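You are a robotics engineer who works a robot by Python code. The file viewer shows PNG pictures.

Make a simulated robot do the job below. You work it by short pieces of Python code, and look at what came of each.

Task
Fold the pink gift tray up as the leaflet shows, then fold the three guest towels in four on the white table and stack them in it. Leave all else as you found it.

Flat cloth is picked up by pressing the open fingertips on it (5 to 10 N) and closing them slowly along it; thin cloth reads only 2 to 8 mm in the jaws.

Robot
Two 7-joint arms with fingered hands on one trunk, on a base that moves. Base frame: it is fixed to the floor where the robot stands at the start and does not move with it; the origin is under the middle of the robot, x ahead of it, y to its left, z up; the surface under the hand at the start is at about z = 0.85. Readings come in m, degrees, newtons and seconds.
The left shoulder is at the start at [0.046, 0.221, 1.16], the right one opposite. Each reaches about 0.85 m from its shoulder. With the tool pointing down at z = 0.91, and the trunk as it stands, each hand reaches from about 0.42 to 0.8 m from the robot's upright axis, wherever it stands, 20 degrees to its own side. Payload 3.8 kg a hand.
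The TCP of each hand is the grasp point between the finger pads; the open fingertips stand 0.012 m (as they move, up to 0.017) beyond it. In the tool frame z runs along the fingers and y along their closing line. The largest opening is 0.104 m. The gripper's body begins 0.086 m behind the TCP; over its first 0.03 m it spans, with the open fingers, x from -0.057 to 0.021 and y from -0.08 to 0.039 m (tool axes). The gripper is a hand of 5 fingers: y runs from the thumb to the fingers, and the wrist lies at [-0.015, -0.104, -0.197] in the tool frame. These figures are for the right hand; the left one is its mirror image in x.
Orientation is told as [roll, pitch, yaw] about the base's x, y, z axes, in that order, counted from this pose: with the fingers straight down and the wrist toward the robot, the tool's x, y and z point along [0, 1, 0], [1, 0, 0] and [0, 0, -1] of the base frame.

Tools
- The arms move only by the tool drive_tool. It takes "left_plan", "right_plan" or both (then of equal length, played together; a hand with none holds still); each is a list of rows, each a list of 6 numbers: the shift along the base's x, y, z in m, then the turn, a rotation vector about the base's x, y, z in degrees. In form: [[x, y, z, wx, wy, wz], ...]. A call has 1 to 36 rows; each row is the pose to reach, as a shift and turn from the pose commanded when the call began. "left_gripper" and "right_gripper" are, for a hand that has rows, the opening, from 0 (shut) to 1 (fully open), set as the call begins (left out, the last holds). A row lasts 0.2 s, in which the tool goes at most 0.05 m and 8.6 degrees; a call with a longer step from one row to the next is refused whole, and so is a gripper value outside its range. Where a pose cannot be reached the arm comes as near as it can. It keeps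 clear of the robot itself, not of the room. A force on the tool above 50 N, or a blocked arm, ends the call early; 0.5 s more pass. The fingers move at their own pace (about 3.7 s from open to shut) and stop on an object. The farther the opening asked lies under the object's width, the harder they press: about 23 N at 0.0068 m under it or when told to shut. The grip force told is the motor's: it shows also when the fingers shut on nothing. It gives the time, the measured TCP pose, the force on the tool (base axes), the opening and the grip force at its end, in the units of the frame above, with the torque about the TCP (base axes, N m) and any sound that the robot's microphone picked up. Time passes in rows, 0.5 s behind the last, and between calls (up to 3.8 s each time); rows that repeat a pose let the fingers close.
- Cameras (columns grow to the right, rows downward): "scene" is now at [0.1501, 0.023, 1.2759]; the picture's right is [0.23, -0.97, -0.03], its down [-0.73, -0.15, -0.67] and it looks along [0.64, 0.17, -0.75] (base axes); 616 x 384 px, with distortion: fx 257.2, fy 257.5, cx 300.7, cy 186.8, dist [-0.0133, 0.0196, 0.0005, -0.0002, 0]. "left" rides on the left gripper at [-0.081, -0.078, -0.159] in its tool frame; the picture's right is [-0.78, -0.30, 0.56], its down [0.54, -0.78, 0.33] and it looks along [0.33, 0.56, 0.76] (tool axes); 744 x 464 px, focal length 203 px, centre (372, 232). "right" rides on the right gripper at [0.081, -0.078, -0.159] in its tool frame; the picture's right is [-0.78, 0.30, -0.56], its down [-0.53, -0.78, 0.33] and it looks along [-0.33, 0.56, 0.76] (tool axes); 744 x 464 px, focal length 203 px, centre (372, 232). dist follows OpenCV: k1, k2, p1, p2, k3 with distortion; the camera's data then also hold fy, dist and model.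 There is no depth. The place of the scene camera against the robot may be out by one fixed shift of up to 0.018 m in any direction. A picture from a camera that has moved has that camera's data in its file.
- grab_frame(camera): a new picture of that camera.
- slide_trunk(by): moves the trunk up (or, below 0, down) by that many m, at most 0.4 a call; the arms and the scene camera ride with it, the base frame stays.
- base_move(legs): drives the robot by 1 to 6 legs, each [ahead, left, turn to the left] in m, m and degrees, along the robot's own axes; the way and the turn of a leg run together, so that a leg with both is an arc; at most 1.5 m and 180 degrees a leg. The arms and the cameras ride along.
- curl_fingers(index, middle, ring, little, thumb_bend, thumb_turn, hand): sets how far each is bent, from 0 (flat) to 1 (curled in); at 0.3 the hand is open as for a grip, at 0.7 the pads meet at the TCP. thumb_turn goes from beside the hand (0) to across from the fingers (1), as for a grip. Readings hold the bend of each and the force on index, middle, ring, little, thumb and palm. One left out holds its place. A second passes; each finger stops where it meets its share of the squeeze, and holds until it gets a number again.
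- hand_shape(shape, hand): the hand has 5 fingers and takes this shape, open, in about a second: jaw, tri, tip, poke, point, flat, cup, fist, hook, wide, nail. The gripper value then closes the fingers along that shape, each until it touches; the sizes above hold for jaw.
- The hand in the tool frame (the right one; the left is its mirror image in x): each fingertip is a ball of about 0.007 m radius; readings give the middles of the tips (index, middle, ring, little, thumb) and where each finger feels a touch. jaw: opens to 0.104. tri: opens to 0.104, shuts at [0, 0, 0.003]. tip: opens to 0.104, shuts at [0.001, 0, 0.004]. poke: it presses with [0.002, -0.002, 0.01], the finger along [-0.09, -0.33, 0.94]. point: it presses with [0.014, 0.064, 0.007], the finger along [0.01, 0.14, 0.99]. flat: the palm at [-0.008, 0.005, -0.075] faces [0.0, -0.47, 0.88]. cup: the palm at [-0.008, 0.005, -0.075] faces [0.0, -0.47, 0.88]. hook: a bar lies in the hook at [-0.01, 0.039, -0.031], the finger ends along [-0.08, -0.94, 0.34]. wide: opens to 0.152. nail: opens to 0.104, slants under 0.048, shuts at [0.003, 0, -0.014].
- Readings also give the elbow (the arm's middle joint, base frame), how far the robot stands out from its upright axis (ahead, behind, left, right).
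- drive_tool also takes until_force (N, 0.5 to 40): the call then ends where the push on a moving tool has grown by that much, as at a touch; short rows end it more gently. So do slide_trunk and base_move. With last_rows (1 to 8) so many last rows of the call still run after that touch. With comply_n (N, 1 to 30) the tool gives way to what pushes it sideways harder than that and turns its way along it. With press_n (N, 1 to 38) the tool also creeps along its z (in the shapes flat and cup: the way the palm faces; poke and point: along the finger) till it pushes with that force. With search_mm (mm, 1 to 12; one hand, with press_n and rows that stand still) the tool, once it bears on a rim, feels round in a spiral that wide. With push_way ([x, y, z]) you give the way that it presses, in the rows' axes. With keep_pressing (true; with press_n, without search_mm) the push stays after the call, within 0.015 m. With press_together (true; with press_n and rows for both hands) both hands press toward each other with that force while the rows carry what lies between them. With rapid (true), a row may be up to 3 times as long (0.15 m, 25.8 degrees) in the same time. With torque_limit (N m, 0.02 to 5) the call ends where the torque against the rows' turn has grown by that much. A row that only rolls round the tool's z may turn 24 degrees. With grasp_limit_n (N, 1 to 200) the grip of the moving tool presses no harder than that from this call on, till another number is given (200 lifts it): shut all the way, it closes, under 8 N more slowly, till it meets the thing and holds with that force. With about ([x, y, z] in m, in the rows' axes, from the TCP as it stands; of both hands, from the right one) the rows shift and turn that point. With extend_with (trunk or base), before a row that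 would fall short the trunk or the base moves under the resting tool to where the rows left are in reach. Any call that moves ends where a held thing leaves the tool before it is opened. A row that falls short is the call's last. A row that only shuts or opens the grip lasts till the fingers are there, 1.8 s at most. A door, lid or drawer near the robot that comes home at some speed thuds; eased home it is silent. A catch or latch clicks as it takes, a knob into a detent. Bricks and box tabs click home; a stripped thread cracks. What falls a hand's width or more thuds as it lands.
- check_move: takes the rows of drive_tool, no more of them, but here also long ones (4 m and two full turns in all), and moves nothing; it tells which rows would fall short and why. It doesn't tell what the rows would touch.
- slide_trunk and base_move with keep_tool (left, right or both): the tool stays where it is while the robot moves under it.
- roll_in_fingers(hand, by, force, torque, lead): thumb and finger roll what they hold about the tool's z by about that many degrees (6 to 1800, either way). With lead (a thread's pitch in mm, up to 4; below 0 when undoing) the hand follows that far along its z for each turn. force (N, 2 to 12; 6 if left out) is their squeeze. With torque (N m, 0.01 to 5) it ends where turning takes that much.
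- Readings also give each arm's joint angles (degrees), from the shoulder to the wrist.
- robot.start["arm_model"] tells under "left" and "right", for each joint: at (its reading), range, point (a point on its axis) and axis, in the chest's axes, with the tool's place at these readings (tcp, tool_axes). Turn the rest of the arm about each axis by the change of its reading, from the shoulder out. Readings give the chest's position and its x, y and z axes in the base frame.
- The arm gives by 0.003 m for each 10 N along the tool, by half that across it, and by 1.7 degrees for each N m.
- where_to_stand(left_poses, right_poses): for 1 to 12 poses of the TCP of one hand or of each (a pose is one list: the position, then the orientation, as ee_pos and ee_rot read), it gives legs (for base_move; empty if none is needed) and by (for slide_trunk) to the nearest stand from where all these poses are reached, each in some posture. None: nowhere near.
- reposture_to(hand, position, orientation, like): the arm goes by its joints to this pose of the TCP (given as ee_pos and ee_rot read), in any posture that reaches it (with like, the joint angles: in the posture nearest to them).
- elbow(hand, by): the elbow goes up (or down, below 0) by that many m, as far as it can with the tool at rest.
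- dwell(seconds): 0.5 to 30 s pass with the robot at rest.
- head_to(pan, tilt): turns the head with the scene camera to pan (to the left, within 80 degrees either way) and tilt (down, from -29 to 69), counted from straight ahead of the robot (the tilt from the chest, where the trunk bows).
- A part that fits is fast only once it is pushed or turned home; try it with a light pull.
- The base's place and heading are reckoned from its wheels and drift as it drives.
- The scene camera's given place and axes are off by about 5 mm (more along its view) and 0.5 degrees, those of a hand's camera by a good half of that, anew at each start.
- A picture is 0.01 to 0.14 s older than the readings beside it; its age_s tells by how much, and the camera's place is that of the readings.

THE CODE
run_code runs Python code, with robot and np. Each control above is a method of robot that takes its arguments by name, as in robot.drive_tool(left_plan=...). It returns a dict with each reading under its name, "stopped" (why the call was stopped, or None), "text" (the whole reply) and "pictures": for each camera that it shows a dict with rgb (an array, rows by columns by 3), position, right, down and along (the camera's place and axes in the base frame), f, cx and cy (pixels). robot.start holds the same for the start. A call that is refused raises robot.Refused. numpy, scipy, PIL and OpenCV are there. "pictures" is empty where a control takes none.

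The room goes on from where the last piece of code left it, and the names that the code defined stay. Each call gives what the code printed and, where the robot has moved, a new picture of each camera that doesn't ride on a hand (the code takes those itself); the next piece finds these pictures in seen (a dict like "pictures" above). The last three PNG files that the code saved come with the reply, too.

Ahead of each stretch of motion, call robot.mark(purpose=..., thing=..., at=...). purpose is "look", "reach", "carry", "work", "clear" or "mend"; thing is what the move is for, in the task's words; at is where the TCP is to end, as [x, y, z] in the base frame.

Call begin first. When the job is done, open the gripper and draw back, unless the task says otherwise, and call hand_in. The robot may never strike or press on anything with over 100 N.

Request:
begin()

```text
The code runs in /workdir/runs/start0.
t: 0.0
left_ee_pos: [0.3907, 0.4159, 1.0112]
left_ee_rot: [0.2, -0.1, 0.2]
left_contact_force: [0.0, 0.0, 0.0]
left_torque: [0.0, 0.0, 0.0]
left_gripper_width: 0.1037
left_grasp_force: 0.0
left_shape: jaw
left_bend: [0.3, 0.3, 0.3, 0.3, 0.3, 0.97]
left_finger forces: [0.0, 0.0, 0.0, 0.1, 0.0, 0.1]
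left_fingertips: [[-0.0057, 0.0571, 0.0029], [0.0103, 0.0587, 0.004], [0.0277, 0.0602, -0.0002], [0.0428, 0.0575, -0.0194], [0.0004, -0.0594, 0.0021]]
left_joint angles: [-0.8, 50.2, 40.5, 129.2, 61.5, -98.0, 9.4]
left_elbow: [0.0441, 0.4579, 0.986]
right_ee_pos: [0.4755, -0.0024, 1.072]
right_ee_rot: [0.1, 0.0, -0.3]
right_contact_force: [0.0, 0.0, 0.0]
right_torque: [0.0, 0.0, 0.0]
right_gripper_width: 0.1037
right_grasp_force: 0.1
right_shape: jaw
right_bend: [0.3, 0.3, 0.3, 0.3, 0.3, 0.97]
right_finger forces: [0.0, 0.0, 0.0, 0.0, 0.1, 0.0]
right_fingertips: [[0.0054, 0.0581, 0.0033], [-0.0113, 0.0589, 0.0044], [-0.0282, 0.0593, -0.0006], [-0.0431, 0.0568, -0.0191], [0.0001, -0.0594, 0.0012]]
right_joint angles: [96.4, 26.4, -70.7, 111.7, -121.4, 102.0, -103.6]
right_elbow: [0.3211, -0.3259, 1.166]
trunk travel left (down, up): [-0.237, 0.219]
robot x, y, heading: [-0.0011, 0.0012, 0.2]
stands out: [0.55, 0.32, 0.53, 0.39]
chest position: [0.0071, 0.0, 1.1648]
chest axes: [[0.9919, 0.0, -0.1271], [0.0, 1.0, -0.0001], [0.1271, 0.0001, 0.9919]]
head pan, tilt: [13.1, 41.1]
at 0 s; pictures: scene
```

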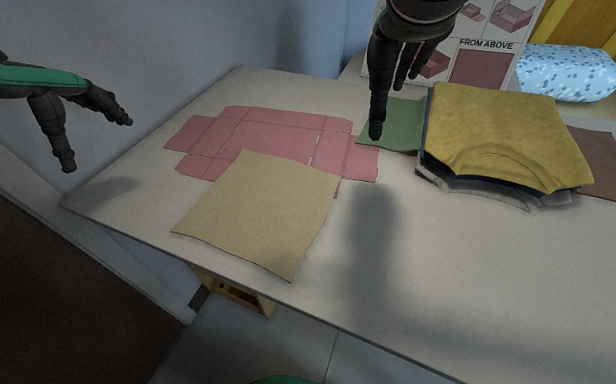

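```python
import numpy as np, cv2, json
from PIL import Image
print(robot.start.keys())
print({k:v for k,v in robot.start['pictures']['scene'].items() if k!='rgb'})
print(robot.start['arm_model'])
def save(p,name,s=2,crop=None):
    im=p['rgb'] if isinstance(p,dict) else p
    if crop: im=im[crop[1]:crop[3],crop[0]:crop[2]]
    im=cv2.resize(np.asarray(im),None,fx=s,fy=s,interpolation=cv2.INTER_CUBIC)
    Image.fromarray(im).save(name)
r=robot.grab_frame(camera='scene'); print(r.keys()); print(r['text'])
S0=r['pictures']['scene']; save(S0,'s.png',3)
r=robot.grab_frame(camera='left'); L0=r['pictures']['left']; save(L0,'l.png',2)
r=robot.grab_frame(camera='right'); R0=r['pictures']['right']; save(R0,'r.png',2)
print({k:v for k,v in R0.items() if k!='rgb'})
```

```text
dict_keys(['stopped', 'text', 't', 'left_ee_pos', 'left_ee_rot', 'left_contact_force', 'left_torque', 'left_gripper_width', 'left_grasp_force', 'left_shape', 'left_bend', 'left_finger forces', 'left_fingertips', 'left_joint angles', 'left_elbow', 'right_ee_pos', 'right_ee_rot', 'right_contact_force', 'right_torque', 'right_gripper_width', 'right_grasp_force', 'right_shape', 'right_bend', 'right_finger forces', 'right_fingertips', 'right_joint angles', 'right_elbow', 'trunk travel left (down, up)', 'robot x, y, heading', 'stands out', 'chest position', 'chest axes', 'head pan, tilt', 'pictures', 'arm_model'])
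{'position': array([0.1501, 0.023 , 1.2759]), 'right': array([ 0.2256, -0.9738, -0.0288]), 'down': array([-0.7307, -0.1496, -0.6661]), 'along': array([ 0.6443,  0.1713, -0.7453]), 'f': 257.2, 'cx': 300.7, 'cy': 186.8, 'fy': 257.5, 'dist': array([-0.0133,  0.0196,  0.0005, -0.0002,  0.    ]), 'model': 'radial', 'age_s': 0.038}
{'left': {'at': [-0.85, 50.18, 40.53, 129.19, 61.46, -98.01, 9.44], 'range': [[-66.0, 170.0], [-23.0, 147.0], [-147.0, 147.0], [2.0, 144.0], [-164.0, 164.0], [-115.0, 115.0], [-172.0, 172.0]], 'point': [[0.0397, 0.152, 0.0002], [0.0397, 0.221, 0.0003], [0.0389, 0.2883, -0.0558], [0.0597, 0.4576, -0.1722], [0.1368, 0.4659, -0.0956], [0.2708, 0.4295, 0.0789], [0.3093, 0.4298, 0.0397]], 'axis': [[0.0, -1.0, -0.0001], [0.9999, 0.0, -0.0146], [0.0093, -0.7682, 0.6402], [0.6413, -0.4866, -0.5933], [-0.6005, 0.163, -0.7828], [-0.1132, -0.9865, -0.1186], [-0.7001, -0.0055, 0.714]], 'slides': [False, False, False, False, False, False, False], 'tcp': [0.3999, 0.4157, -0.1032], 'tool_axes': [[-0.004, 1.0, 0.0038], [0.9916, 0.0035, 0.1294], [0.1294, 0.0043, -0.9916]]}, 'right': {'at': [96.43, 26.4, -70.66, 111.73, -121.39, 102.01, -103.57], 'range': [[-66.0, 170.0], [-23.0, 147.0], [-147.0, 147.0], [2.0, 144.0], [-164.0, 164.0], [-115.0, 115.0], [-172.0, 172.0]], 'point': [[0.0397, -0.1522, 0.0002], [0.0397, -0.2212, 0.0002], [0.1177, -0.2602, 0.009], [0.3109, -0.326, 0.0407], [0.3419, -0.2293, 0.0803], [0.3471, -0.0175, 0.15], [0.3855, -0.0176, 0.1106]], 'axis': [[0.0, -1.0, -0.0001], [0.1123, 0.0001, -0.9937], [0.8901, -0.4446, 0.1005], [-0.2522, -0.2967, 0.9211], [0.0231, 0.9497, 0.3123], [-0.6945, 0.24, -0.6783], [0.6986, -0.0008, -0.7155]], 'slides': [False, False, False, False, False, False, False], 'tcp': [0.4759, -0.0025, -0.0323], 'tool_axes': [[0.0044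, 1.0, 0.0032], [0.9919, -0.0048, 0.1273], [0.1273, 0.0026, -0.9919]]}}
dict_keys(['stopped', 'text', 'taken', 'pictures'])
taken
{'position': array([0.3979, 0.0786, 1.2308]), 'right': array([ 0.2923, -0.779 ,  0.5547]), 'down': array([-0.7797, -0.53  , -0.3334]), 'along': array([ 0.5537, -0.3351, -0.7623]), 'f': 203.0, 'cx': 372.0, 'cy': 232.0, 'age_s': 0.023}
at 0 s; pictures: s.png, l.png, r.png
```

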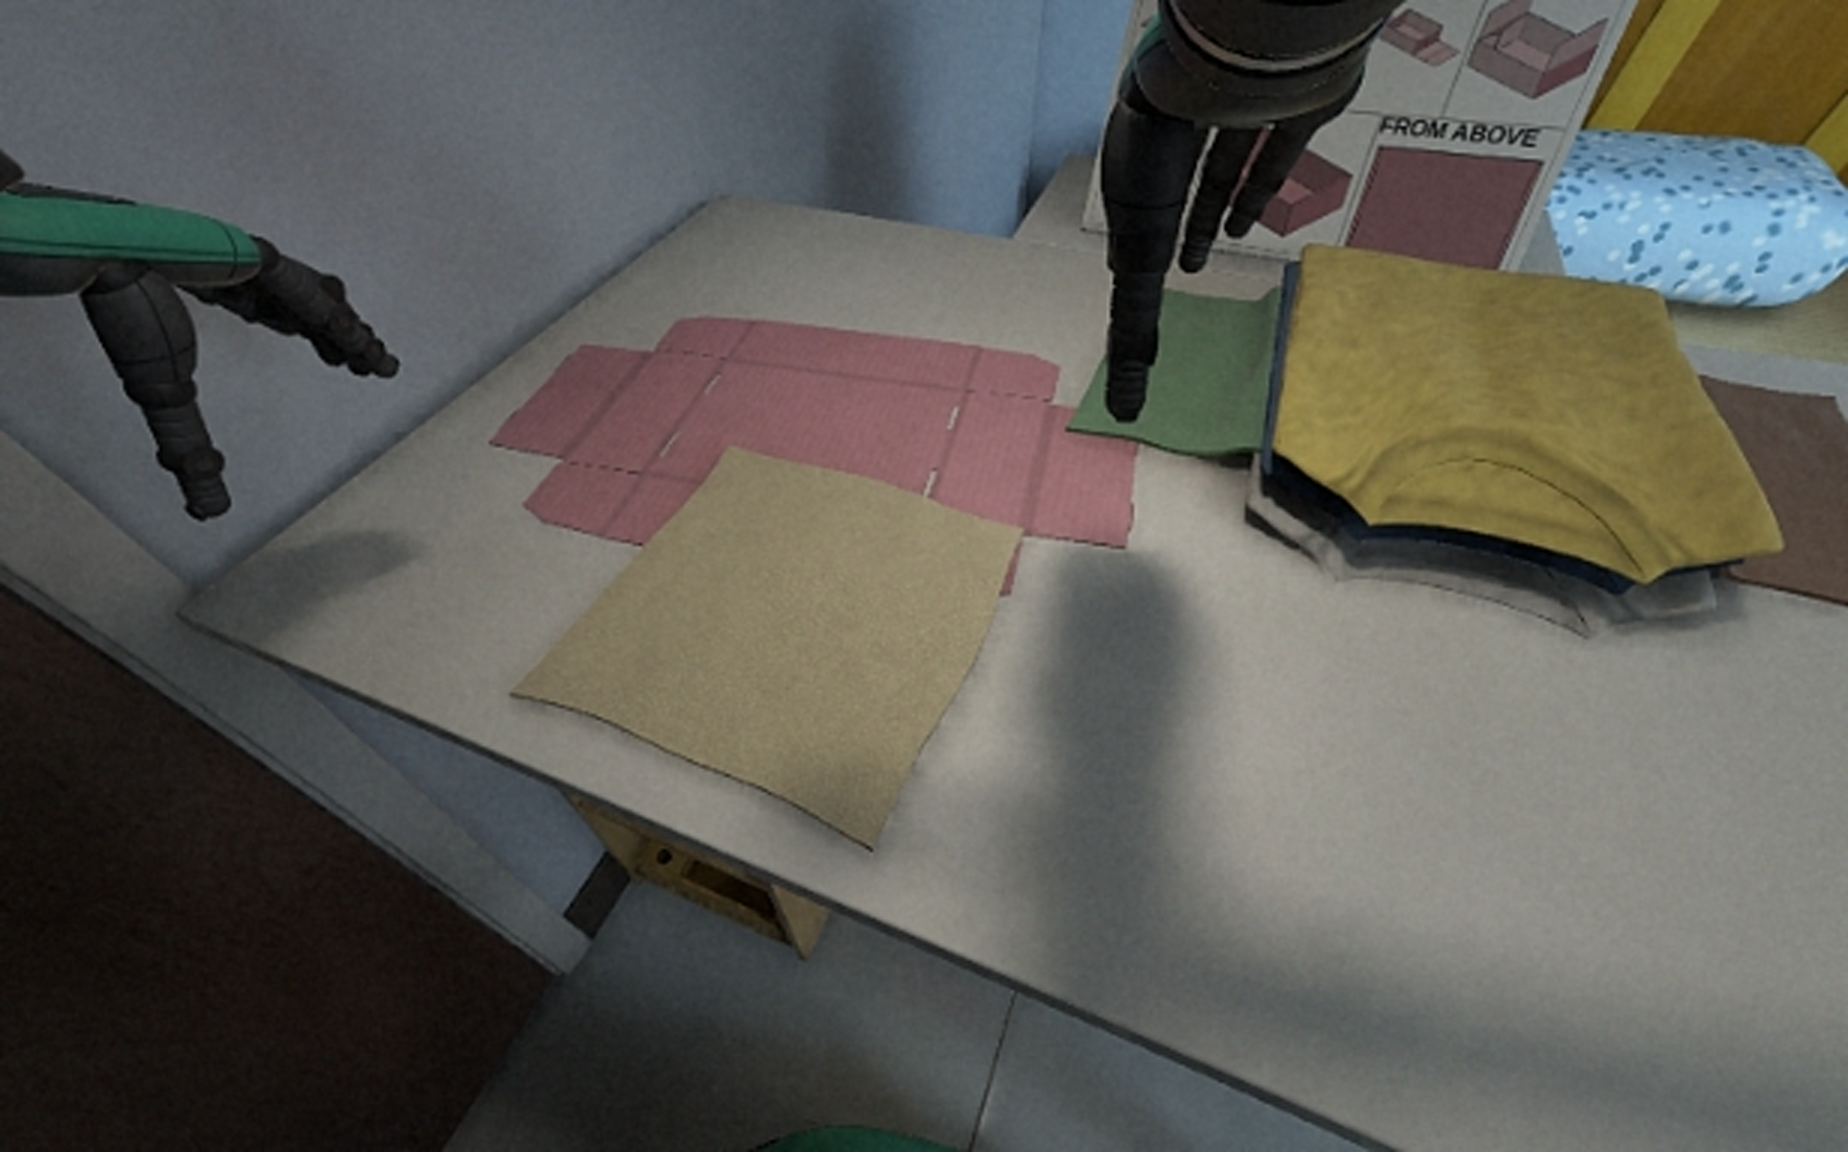

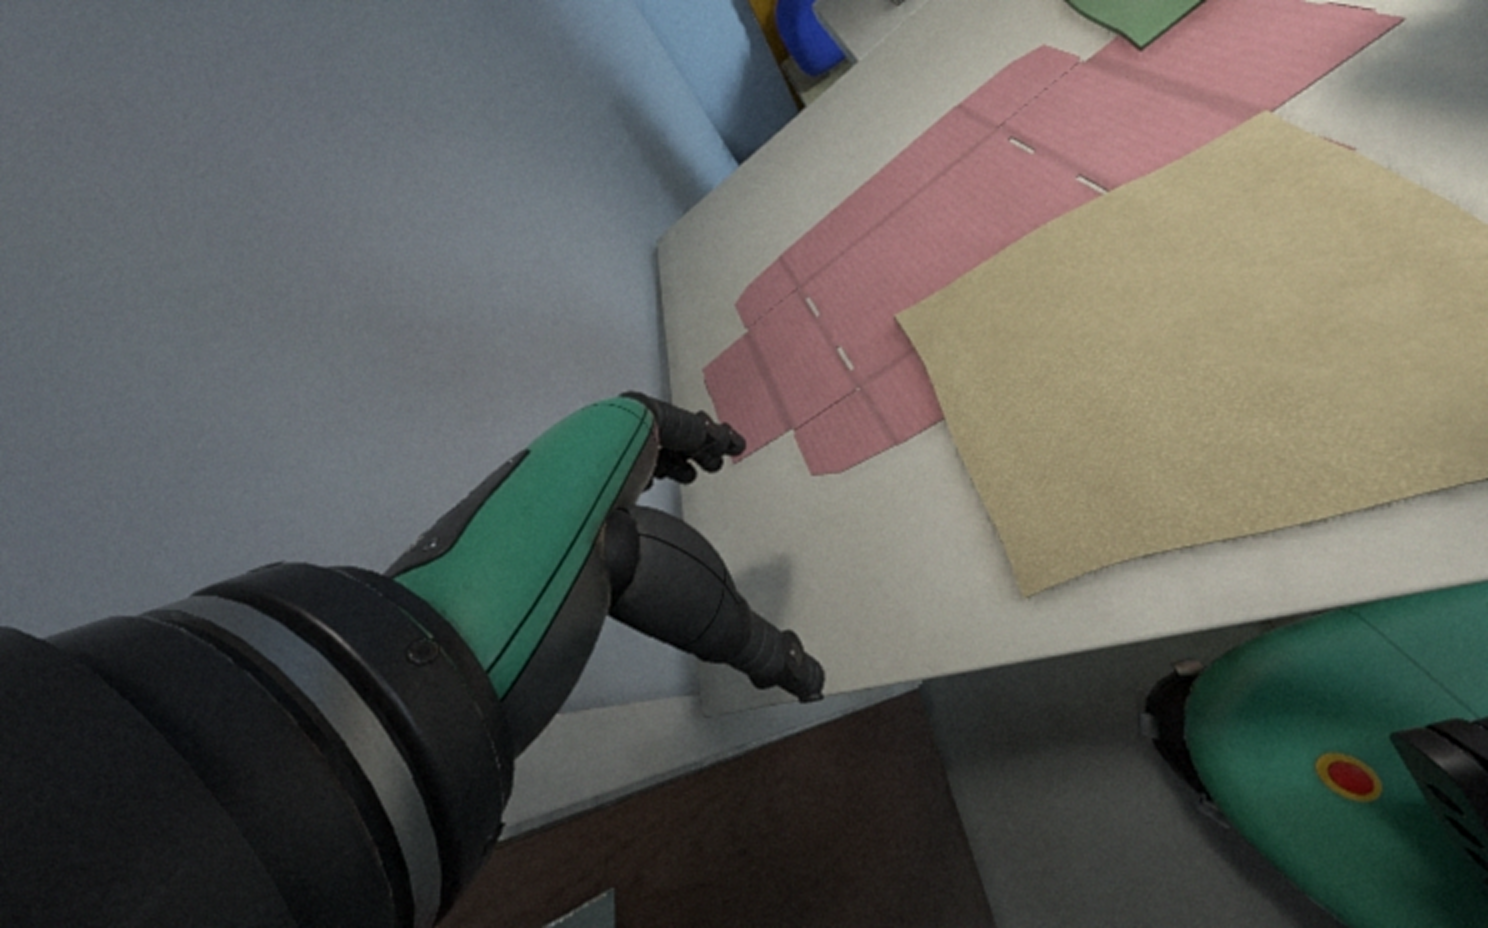

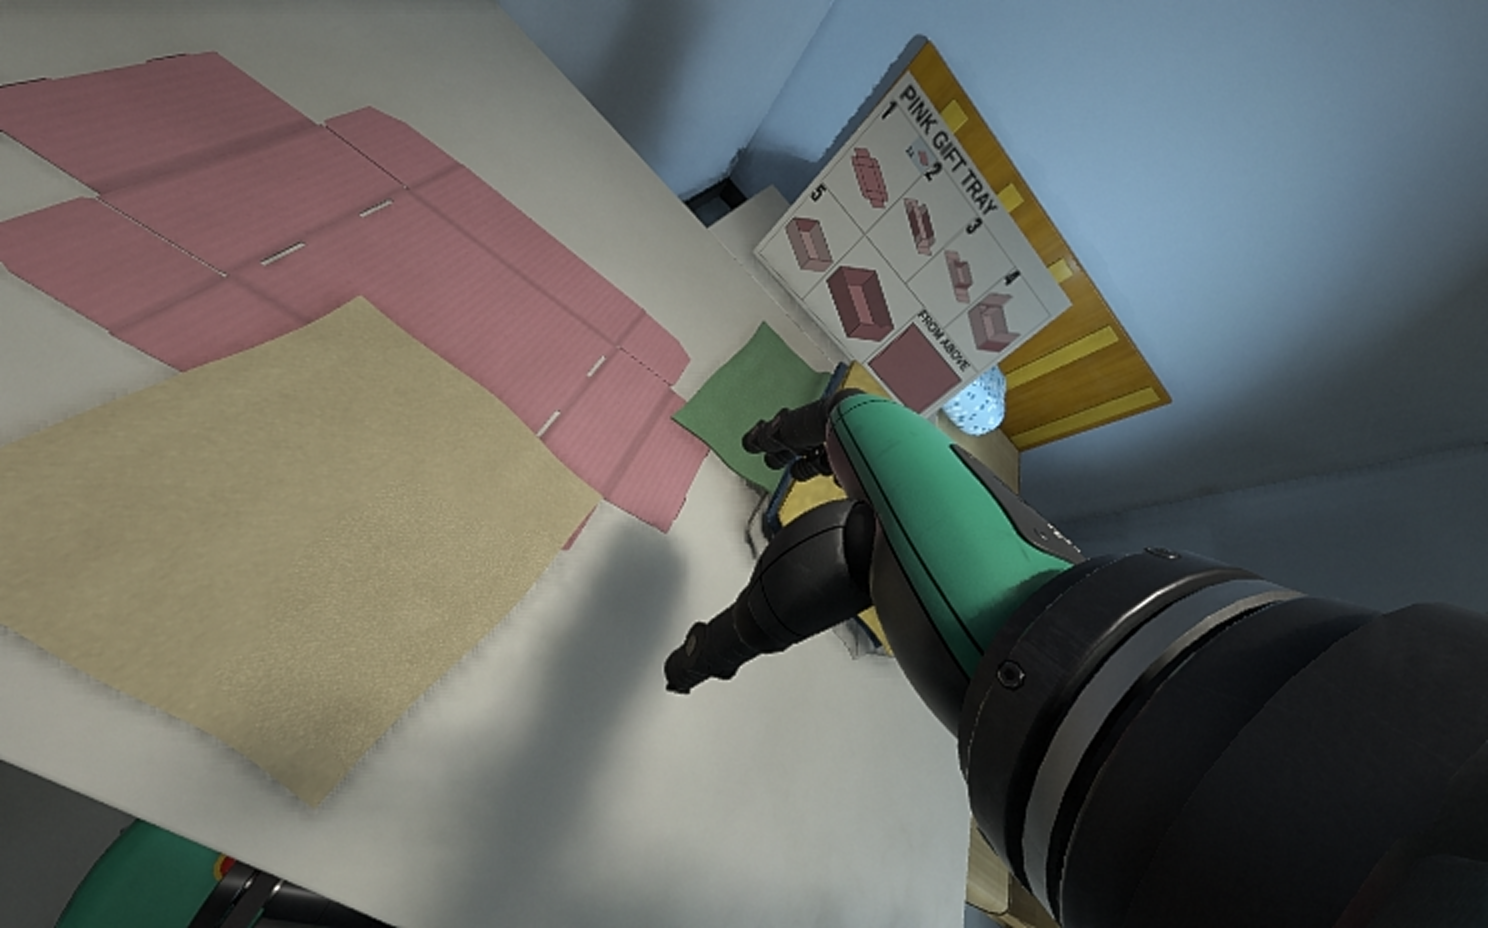

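```python
robot.mark(purpose="look", thing="leaflet and guest towels", at=[0.4755,-0.0024,1.072])
r=robot.head_to(pan=-20,tilt=30)
print(r['text'])
S1=robot.grab_frame(camera='scene')['pictures']['scene']; save(S1,'s.png',3)
save(R0,'r.png',6,crop=(370,10,560,220))
```

```text
t: 1.4
left_ee_pos: [0.3907, 0.4159, 1.0112]
left_ee_rot: [0.2, -0.1, 0.2]
left_contact_force: [0.1, 0.0, 0.1]
left_torque: [0.0, 0.02, 0.0]
left_gripper_width: 0.1037
left_grasp_force: 0.0
left_shape: jaw
left_bend: [0.3, 0.3, 0.3, 0.3, 0.3, 0.97]
left_finger forces: [0.0, 0.0, 0.0, 0.0, 0.0, 0.0]
left_fingertips: [[-0.0057, 0.0571, 0.0029], [0.0103, 0.0587, 0.004], [0.0277, 0.0602, -0.0002], [0.0428, 0.0575, -0.0194], [0.0004, -0.0594, 0.0021]]
left_joint angles: [-0.8, 50.2, 40.5, 129.2, 61.5, -98.0, 9.4]
left_elbow: [0.0441, 0.4579, 0.986]
right_ee_pos: [0.4754, -0.0024, 1.072]
right_ee_rot: [0.1, 0.0, -0.3]
right_contact_force: [-0.1, 0.0, 0.1]
right_torque: [0.01, -0.01, 0.0]
right_gripper_width: 0.1037
right_grasp_force: 0.0
right_shape: jaw
right_bend: [0.3, 0.3, 0.3, 0.3, 0.3, 0.97]
right_finger forces: [0.0, 0.0, 0.0, 0.1, 0.0, 0.0]
right_fingertips: [[0.0054, 0.0581, 0.0033], [-0.0113, 0.0589, 0.0044], [-0.0282, 0.0593, -0.0006], [-0.0431, 0.0568, -0.0191], [0.0001, -0.0594, 0.0012]]
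right_joint angles: [96.4, 26.4, -70.7, 111.7, -121.4, 102.0, -103.6]
right_elbow: [0.3211, -0.3259, 1.166]
trunk travel left (down, up): [-0.237, 0.219]
robot x, y, heading: [-0.0011, 0.0012, 0.2]
stands out: [0.55, 0.32, 0.53, 0.39]
chest position: [0.0071, 0.0, 1.1648]
chest axes: [[0.9919, 0.0, -0.1271], [0.0, 1.0, -0.0001], [0.1271, 0.0001, 0.9919]]
head pan, tilt: [-20.0, 29.9]
at 1 s; pictures: scene, s.png, r.png
```

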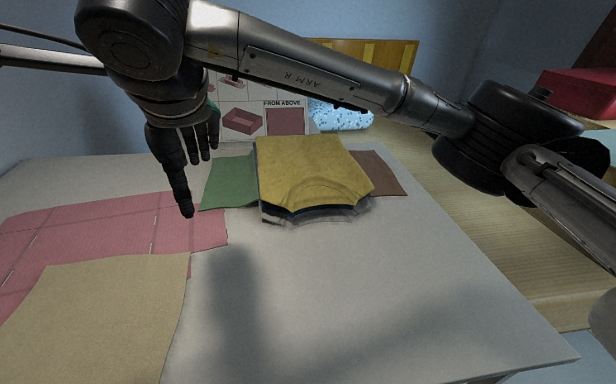

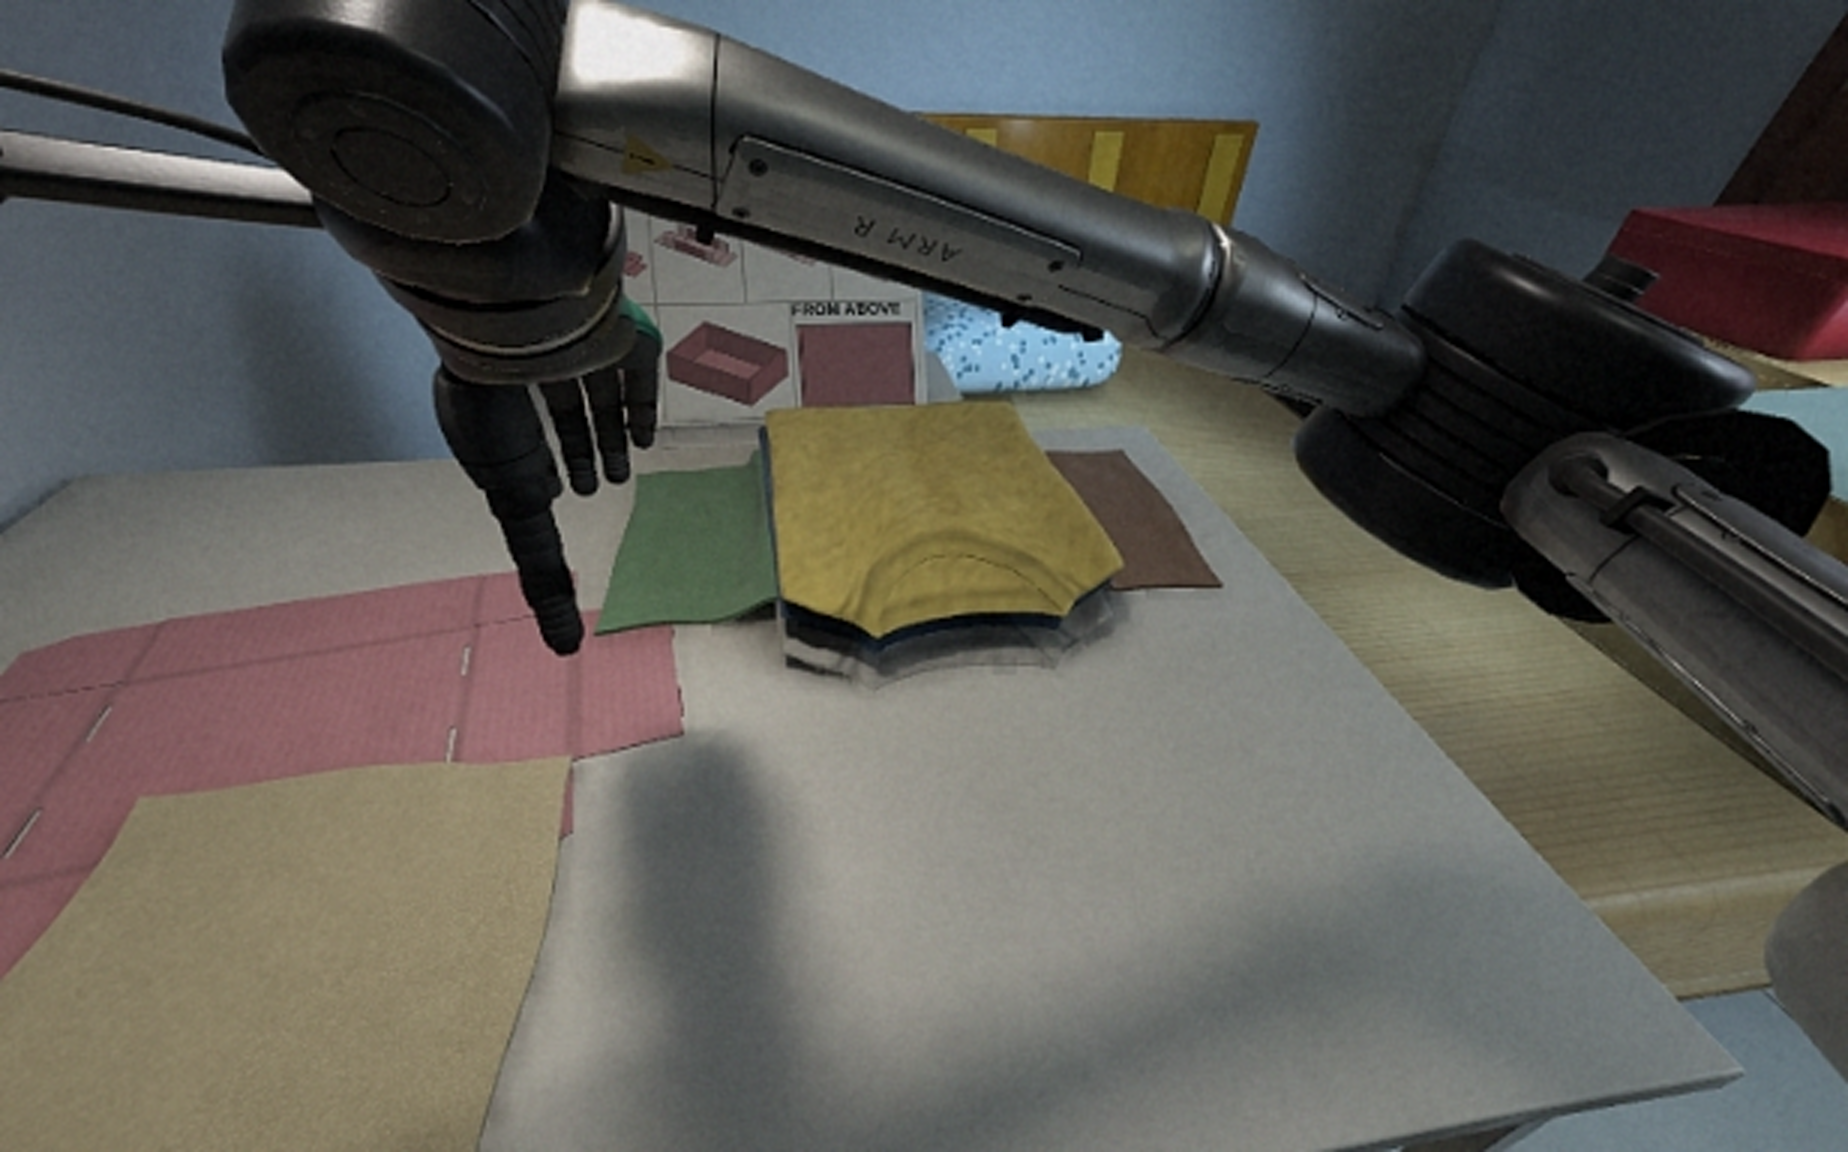

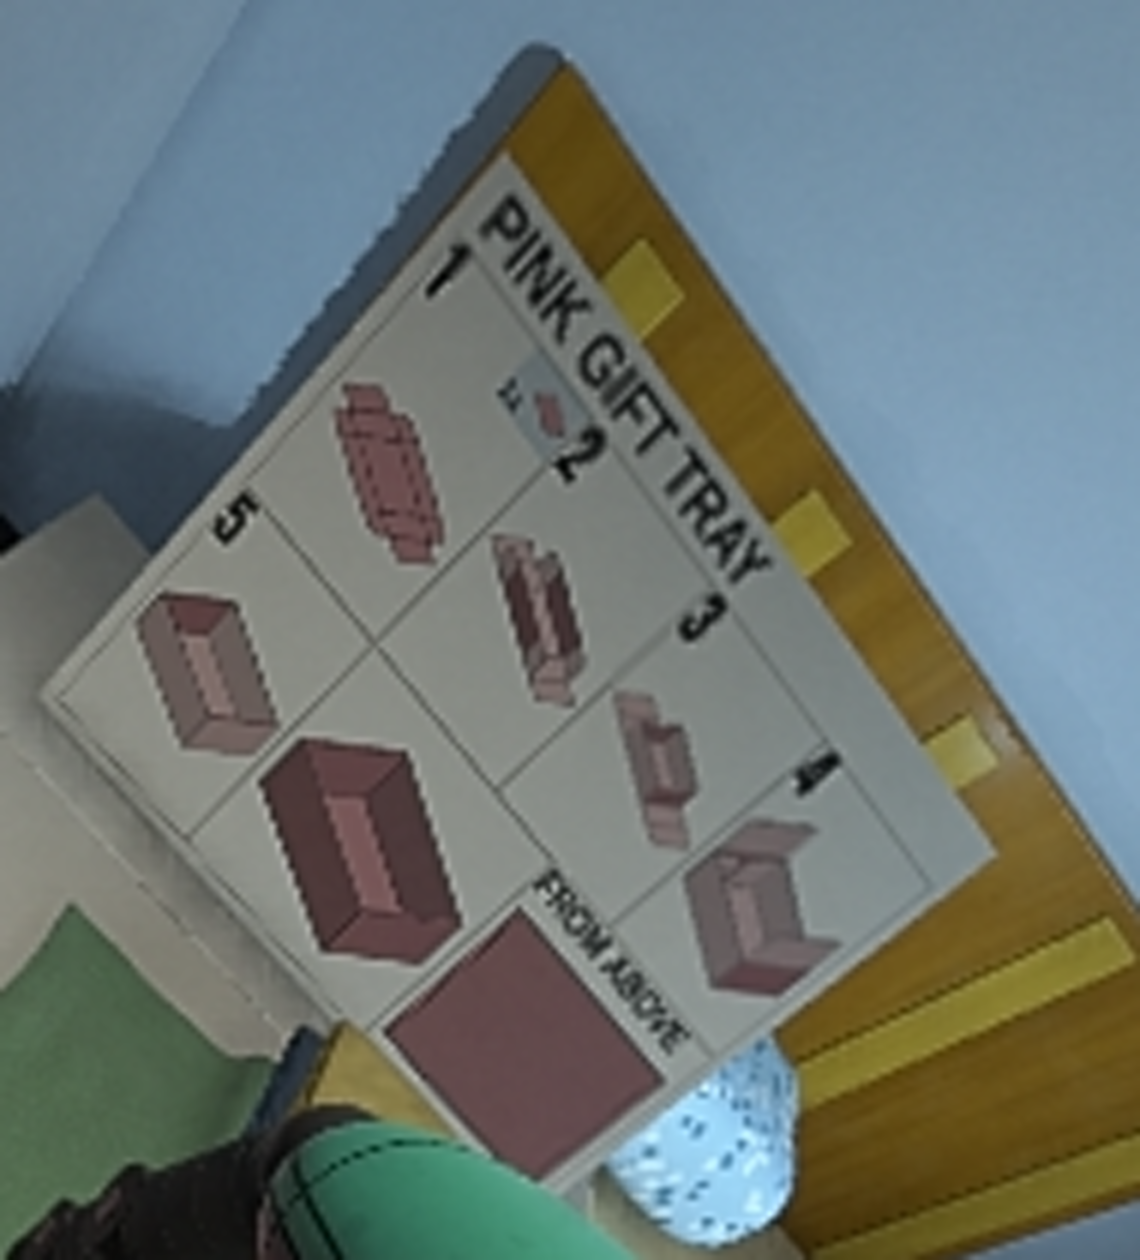

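```python
def grab(cam,n=6):
    ps=[robot.grab_frame(camera=cam)['pictures'][cam] for i in range(n)]
    p=dict(ps[-1]); p['rgb']=np.clip(np.mean([q['rgb'].astype(float) for q in ps],0),0,255).astype(np.uint8); return p
def Kd(p):
    K=np.array([[p['f'],0,p['cx']],[0,p.get('fy',p['f']),p['cy']],[0,0,1.]]); d=np.array(p.get('dist',np.zeros(5)),float); return K,d
def Rc(p): return np.array([p['right'],p['down'],p['along']],float)
def ray(p,u,v):
    K,d=Kd(p); n=cv2.undistortPoints(np.array([[[u,v]]],float),K,d)[0,0]
    w=Rc(p).T@np.array([n[0],n[1],1.]); return w/np.linalg.norm(w)
def onz(p,u,v,z=0.85):
    w=ray(p,u,v); o=np.array(p['position']); return o+w*(z-o[2])/w[2]
def proj(p,P):
    P=np.atleast_2d(np.array(P,float)); c=(P-np.array(p['position']))@Rc(p).T
    K,d=Kd(p); x=c[:,0]/c[:,2]; y=c[:,1]/c[:,2]; r2=x*x+y*y
    f=1+d[0]*r2+d[1]*r2*r2+d[4]*r2**3
    xd=x*f+2*d[2]*x*y+d[3]*(r2+2*x*x); yd=y*f+d[2]*(r2+2*y*y)+2*d[3]*x*y
    uv=np.stack([K[0,0]*xd+K[0,2],K[1,1]*yd+K[1,2]],1); uv[c[:,2]<=0.01]=-1e4
    return uv
def tri(obs):
    A=np.zeros((3,3)); b=np.zeros(3)
    for p,u,v in obs:
        w=ray(p,u,v); M=np.eye(3)-np.outer(w,w); A+=M; b+=M@np.array(p['position'])
    X=np.linalg.solve(A,b)
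    return X,[round(float(np.linalg.norm(np.cross(X-np.array(p['position']),ray(p,u,v)))),4) for p,u,v in obs]
def ortho(p,name,xr=(0.2,1.0),yr=(-0.6,0.65),z=0.85,res=0.001,gain=1.3,grid=0.05):
    xs=np.arange(xr[1],xr[0],-res); ys=np.arange(yr[1],yr[0],-res)
    Y,X=np.meshgrid(ys,xs); P=np.stack([X.ravel(),Y.ravel(),np.full(X.size,z)],1)
    uv=proj(p,P).astype(np.float32)
    im=cv2.remap(np.asarray(p['rgb']),uv[:,0].reshape(X.shape),uv[:,1].reshape(X.shape),cv2.INTER_CUBIC)
    im=np.clip(im*gain,0,255).astype(np.uint8)
    if grid:
        ov=im.copy()
        for x in np.arange(np.ceil(xr[0]/grid)*grid,xr[1],grid):
            v=int(round((xr[1]-x)/res)); cv2.line(ov,(0,v),(im.shape[1],v),(0,255,255),1)
        for y in np.arange(np.ceil(yr[0]/grid)*grid,yr[1],grid):
            u=int(round((yr[1]-y)/res)); cv2.line(ov,(u,0),(u,im.shape[0]),(0,255,255),1)
        im=cv2.addWeighted(im,0.8,ov,0.2,0)
        for x in np.arange(np.ceil(xr[0]/grid)*grid,xr[1],grid):
            cv2.putText(im,'%.2f'%x,(2,int((xr[1]-x)/res)-2),0,0.4,(255,255,0),1)
        for y in np.arange(np.ceil(yr[0]/grid)*grid,yr[1],grid):
            cv2.putText(im,'%.2f'%y,(int((yr[1]-y)/res)-14,12),0,0.38,(255,255,0),1)
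    if name: Image.fromarray(im).save(name)
    return im
S1=grab('scene',8); R0=grab('right',8); L0=grab('left',8)
def saveg(p,name,s=2,crop=None,g=1.4):
    save(np.clip(p['rgb']*g,0,255).astype(np.uint8),name,s,crop)
saveg(S1,'a.png',7,crop=(185,115,425,240))
ortho(S0,'b.png'); ortho(S1,'c.png')
```

```text
at 1 s; pictures: a.png, b.png, c.png
```

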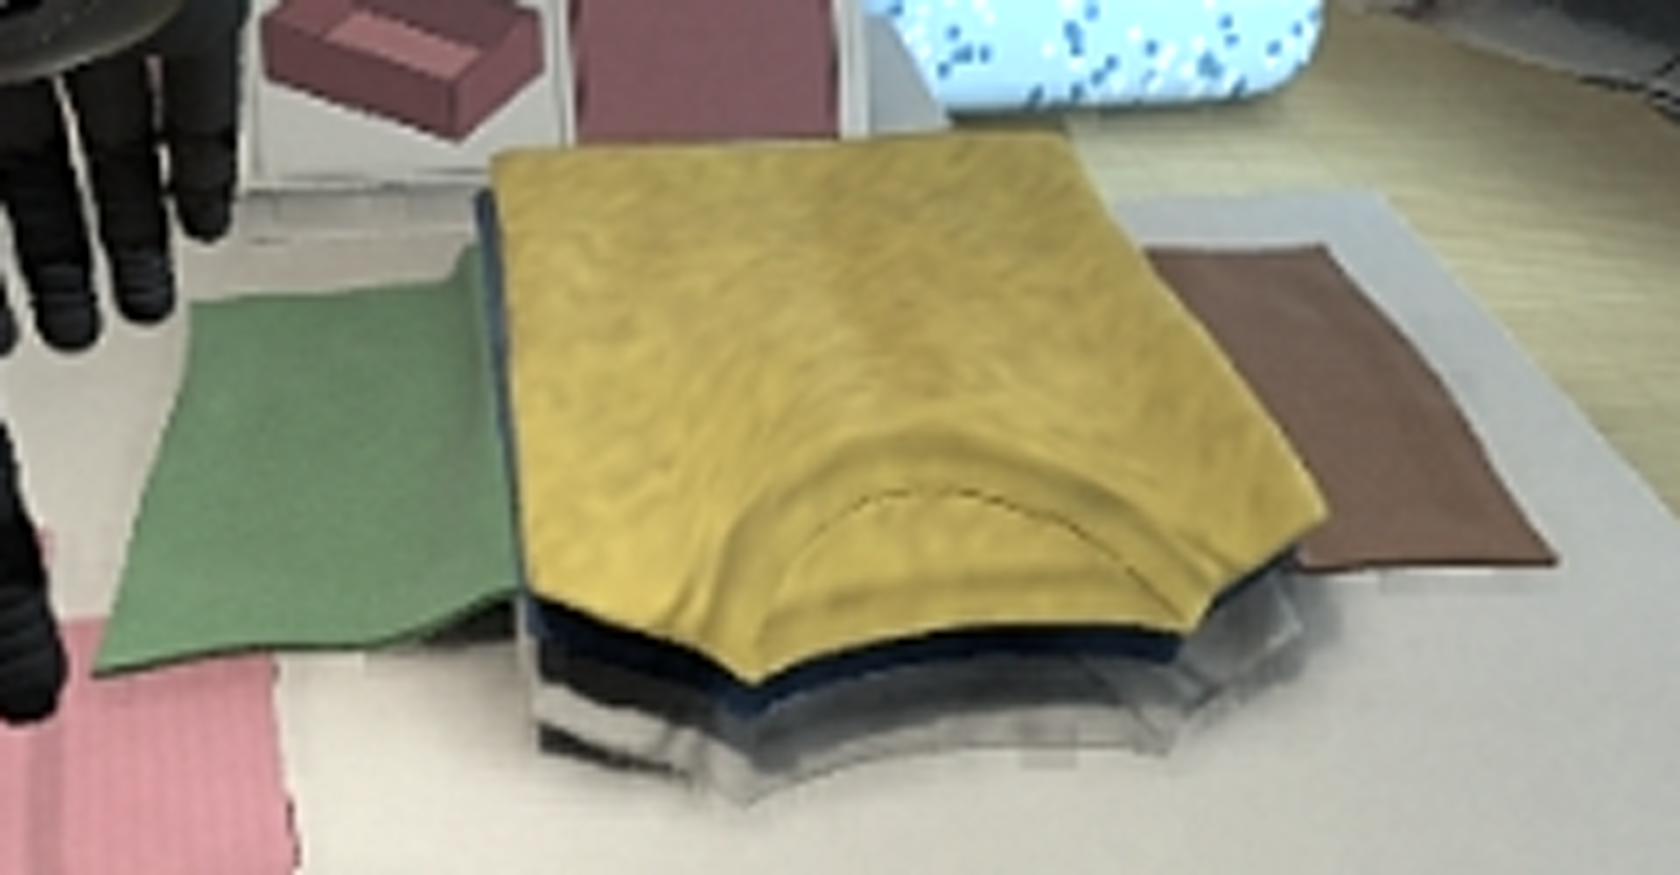

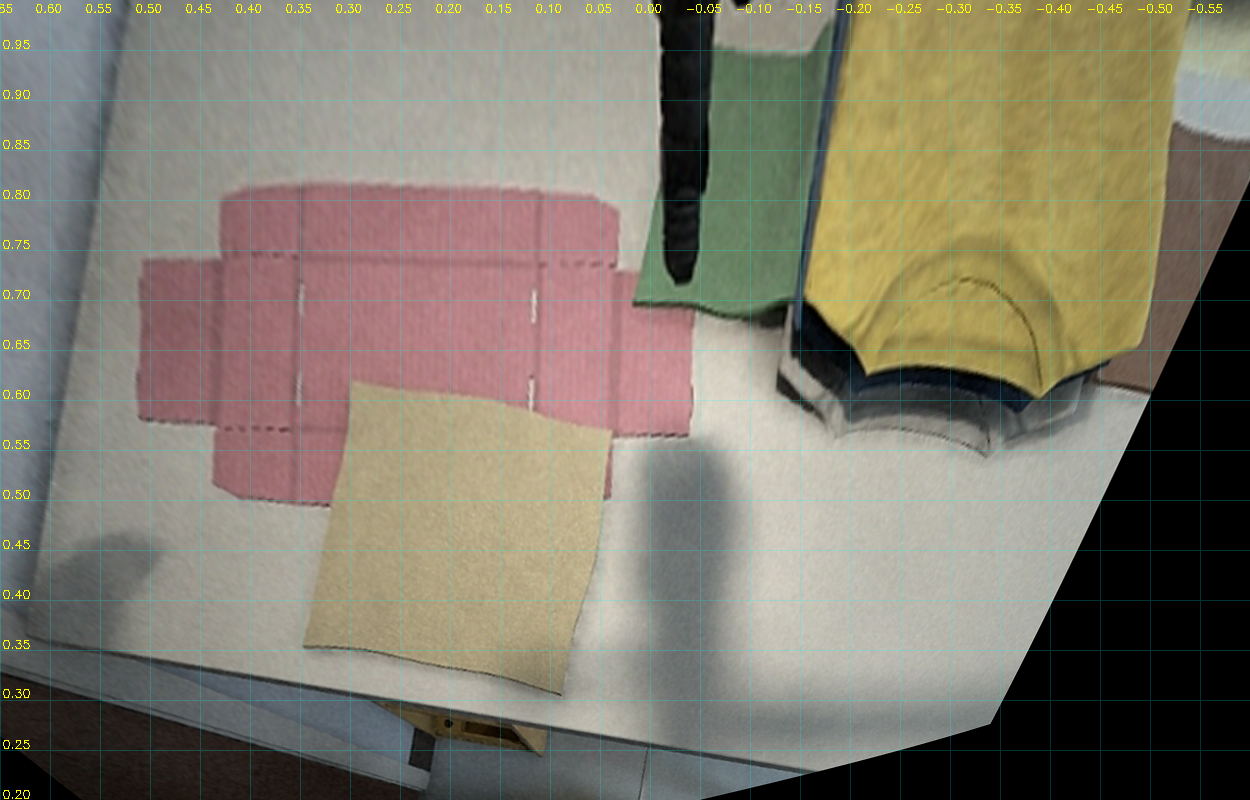

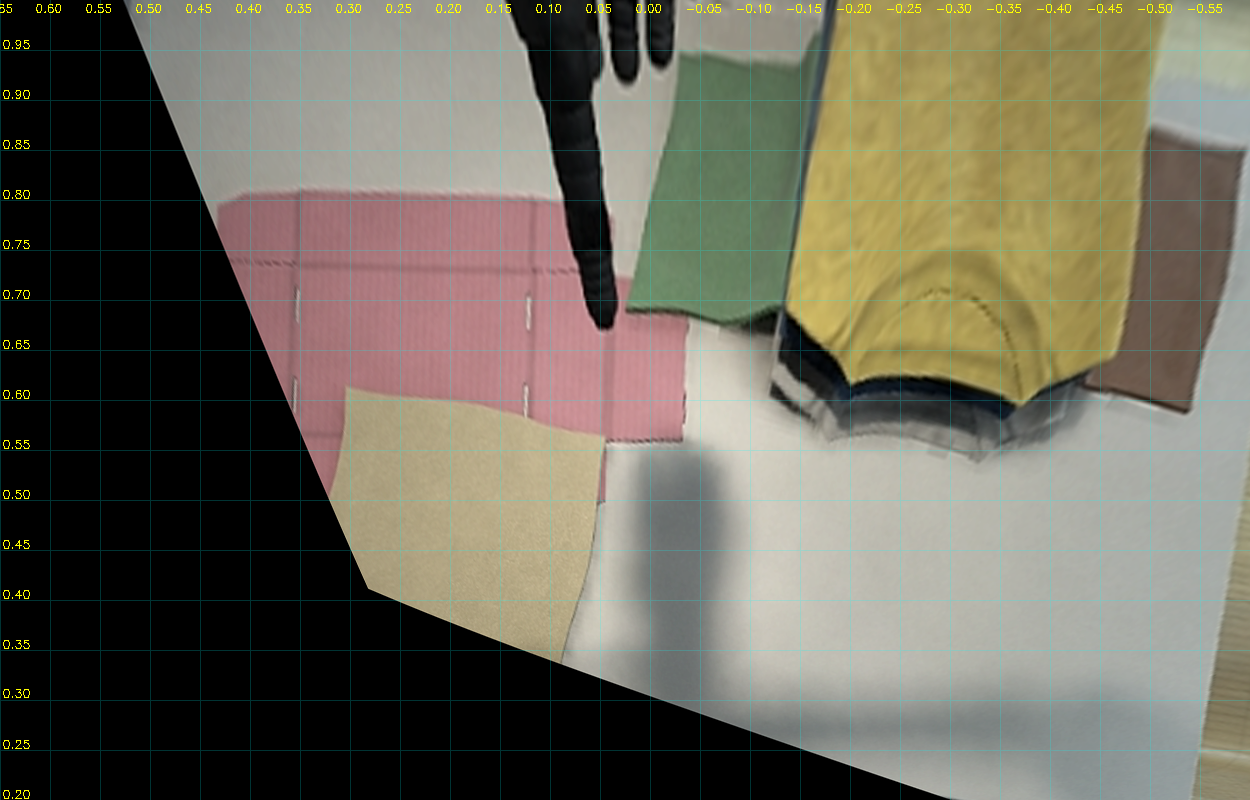

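```python
ortho(R0,'a.png',xr=(0.25,0.9),yr=(-0.2,0.6),res=0.0005)
ortho(L0,'b.png',xr=(0.25,0.9),yr=(-0.2,0.6),res=0.0005)
saveg(R0,'c.png',4,crop=(0,0,420,300))
```

```text
at 1 s; pictures: a.png, b.png, c.png
```

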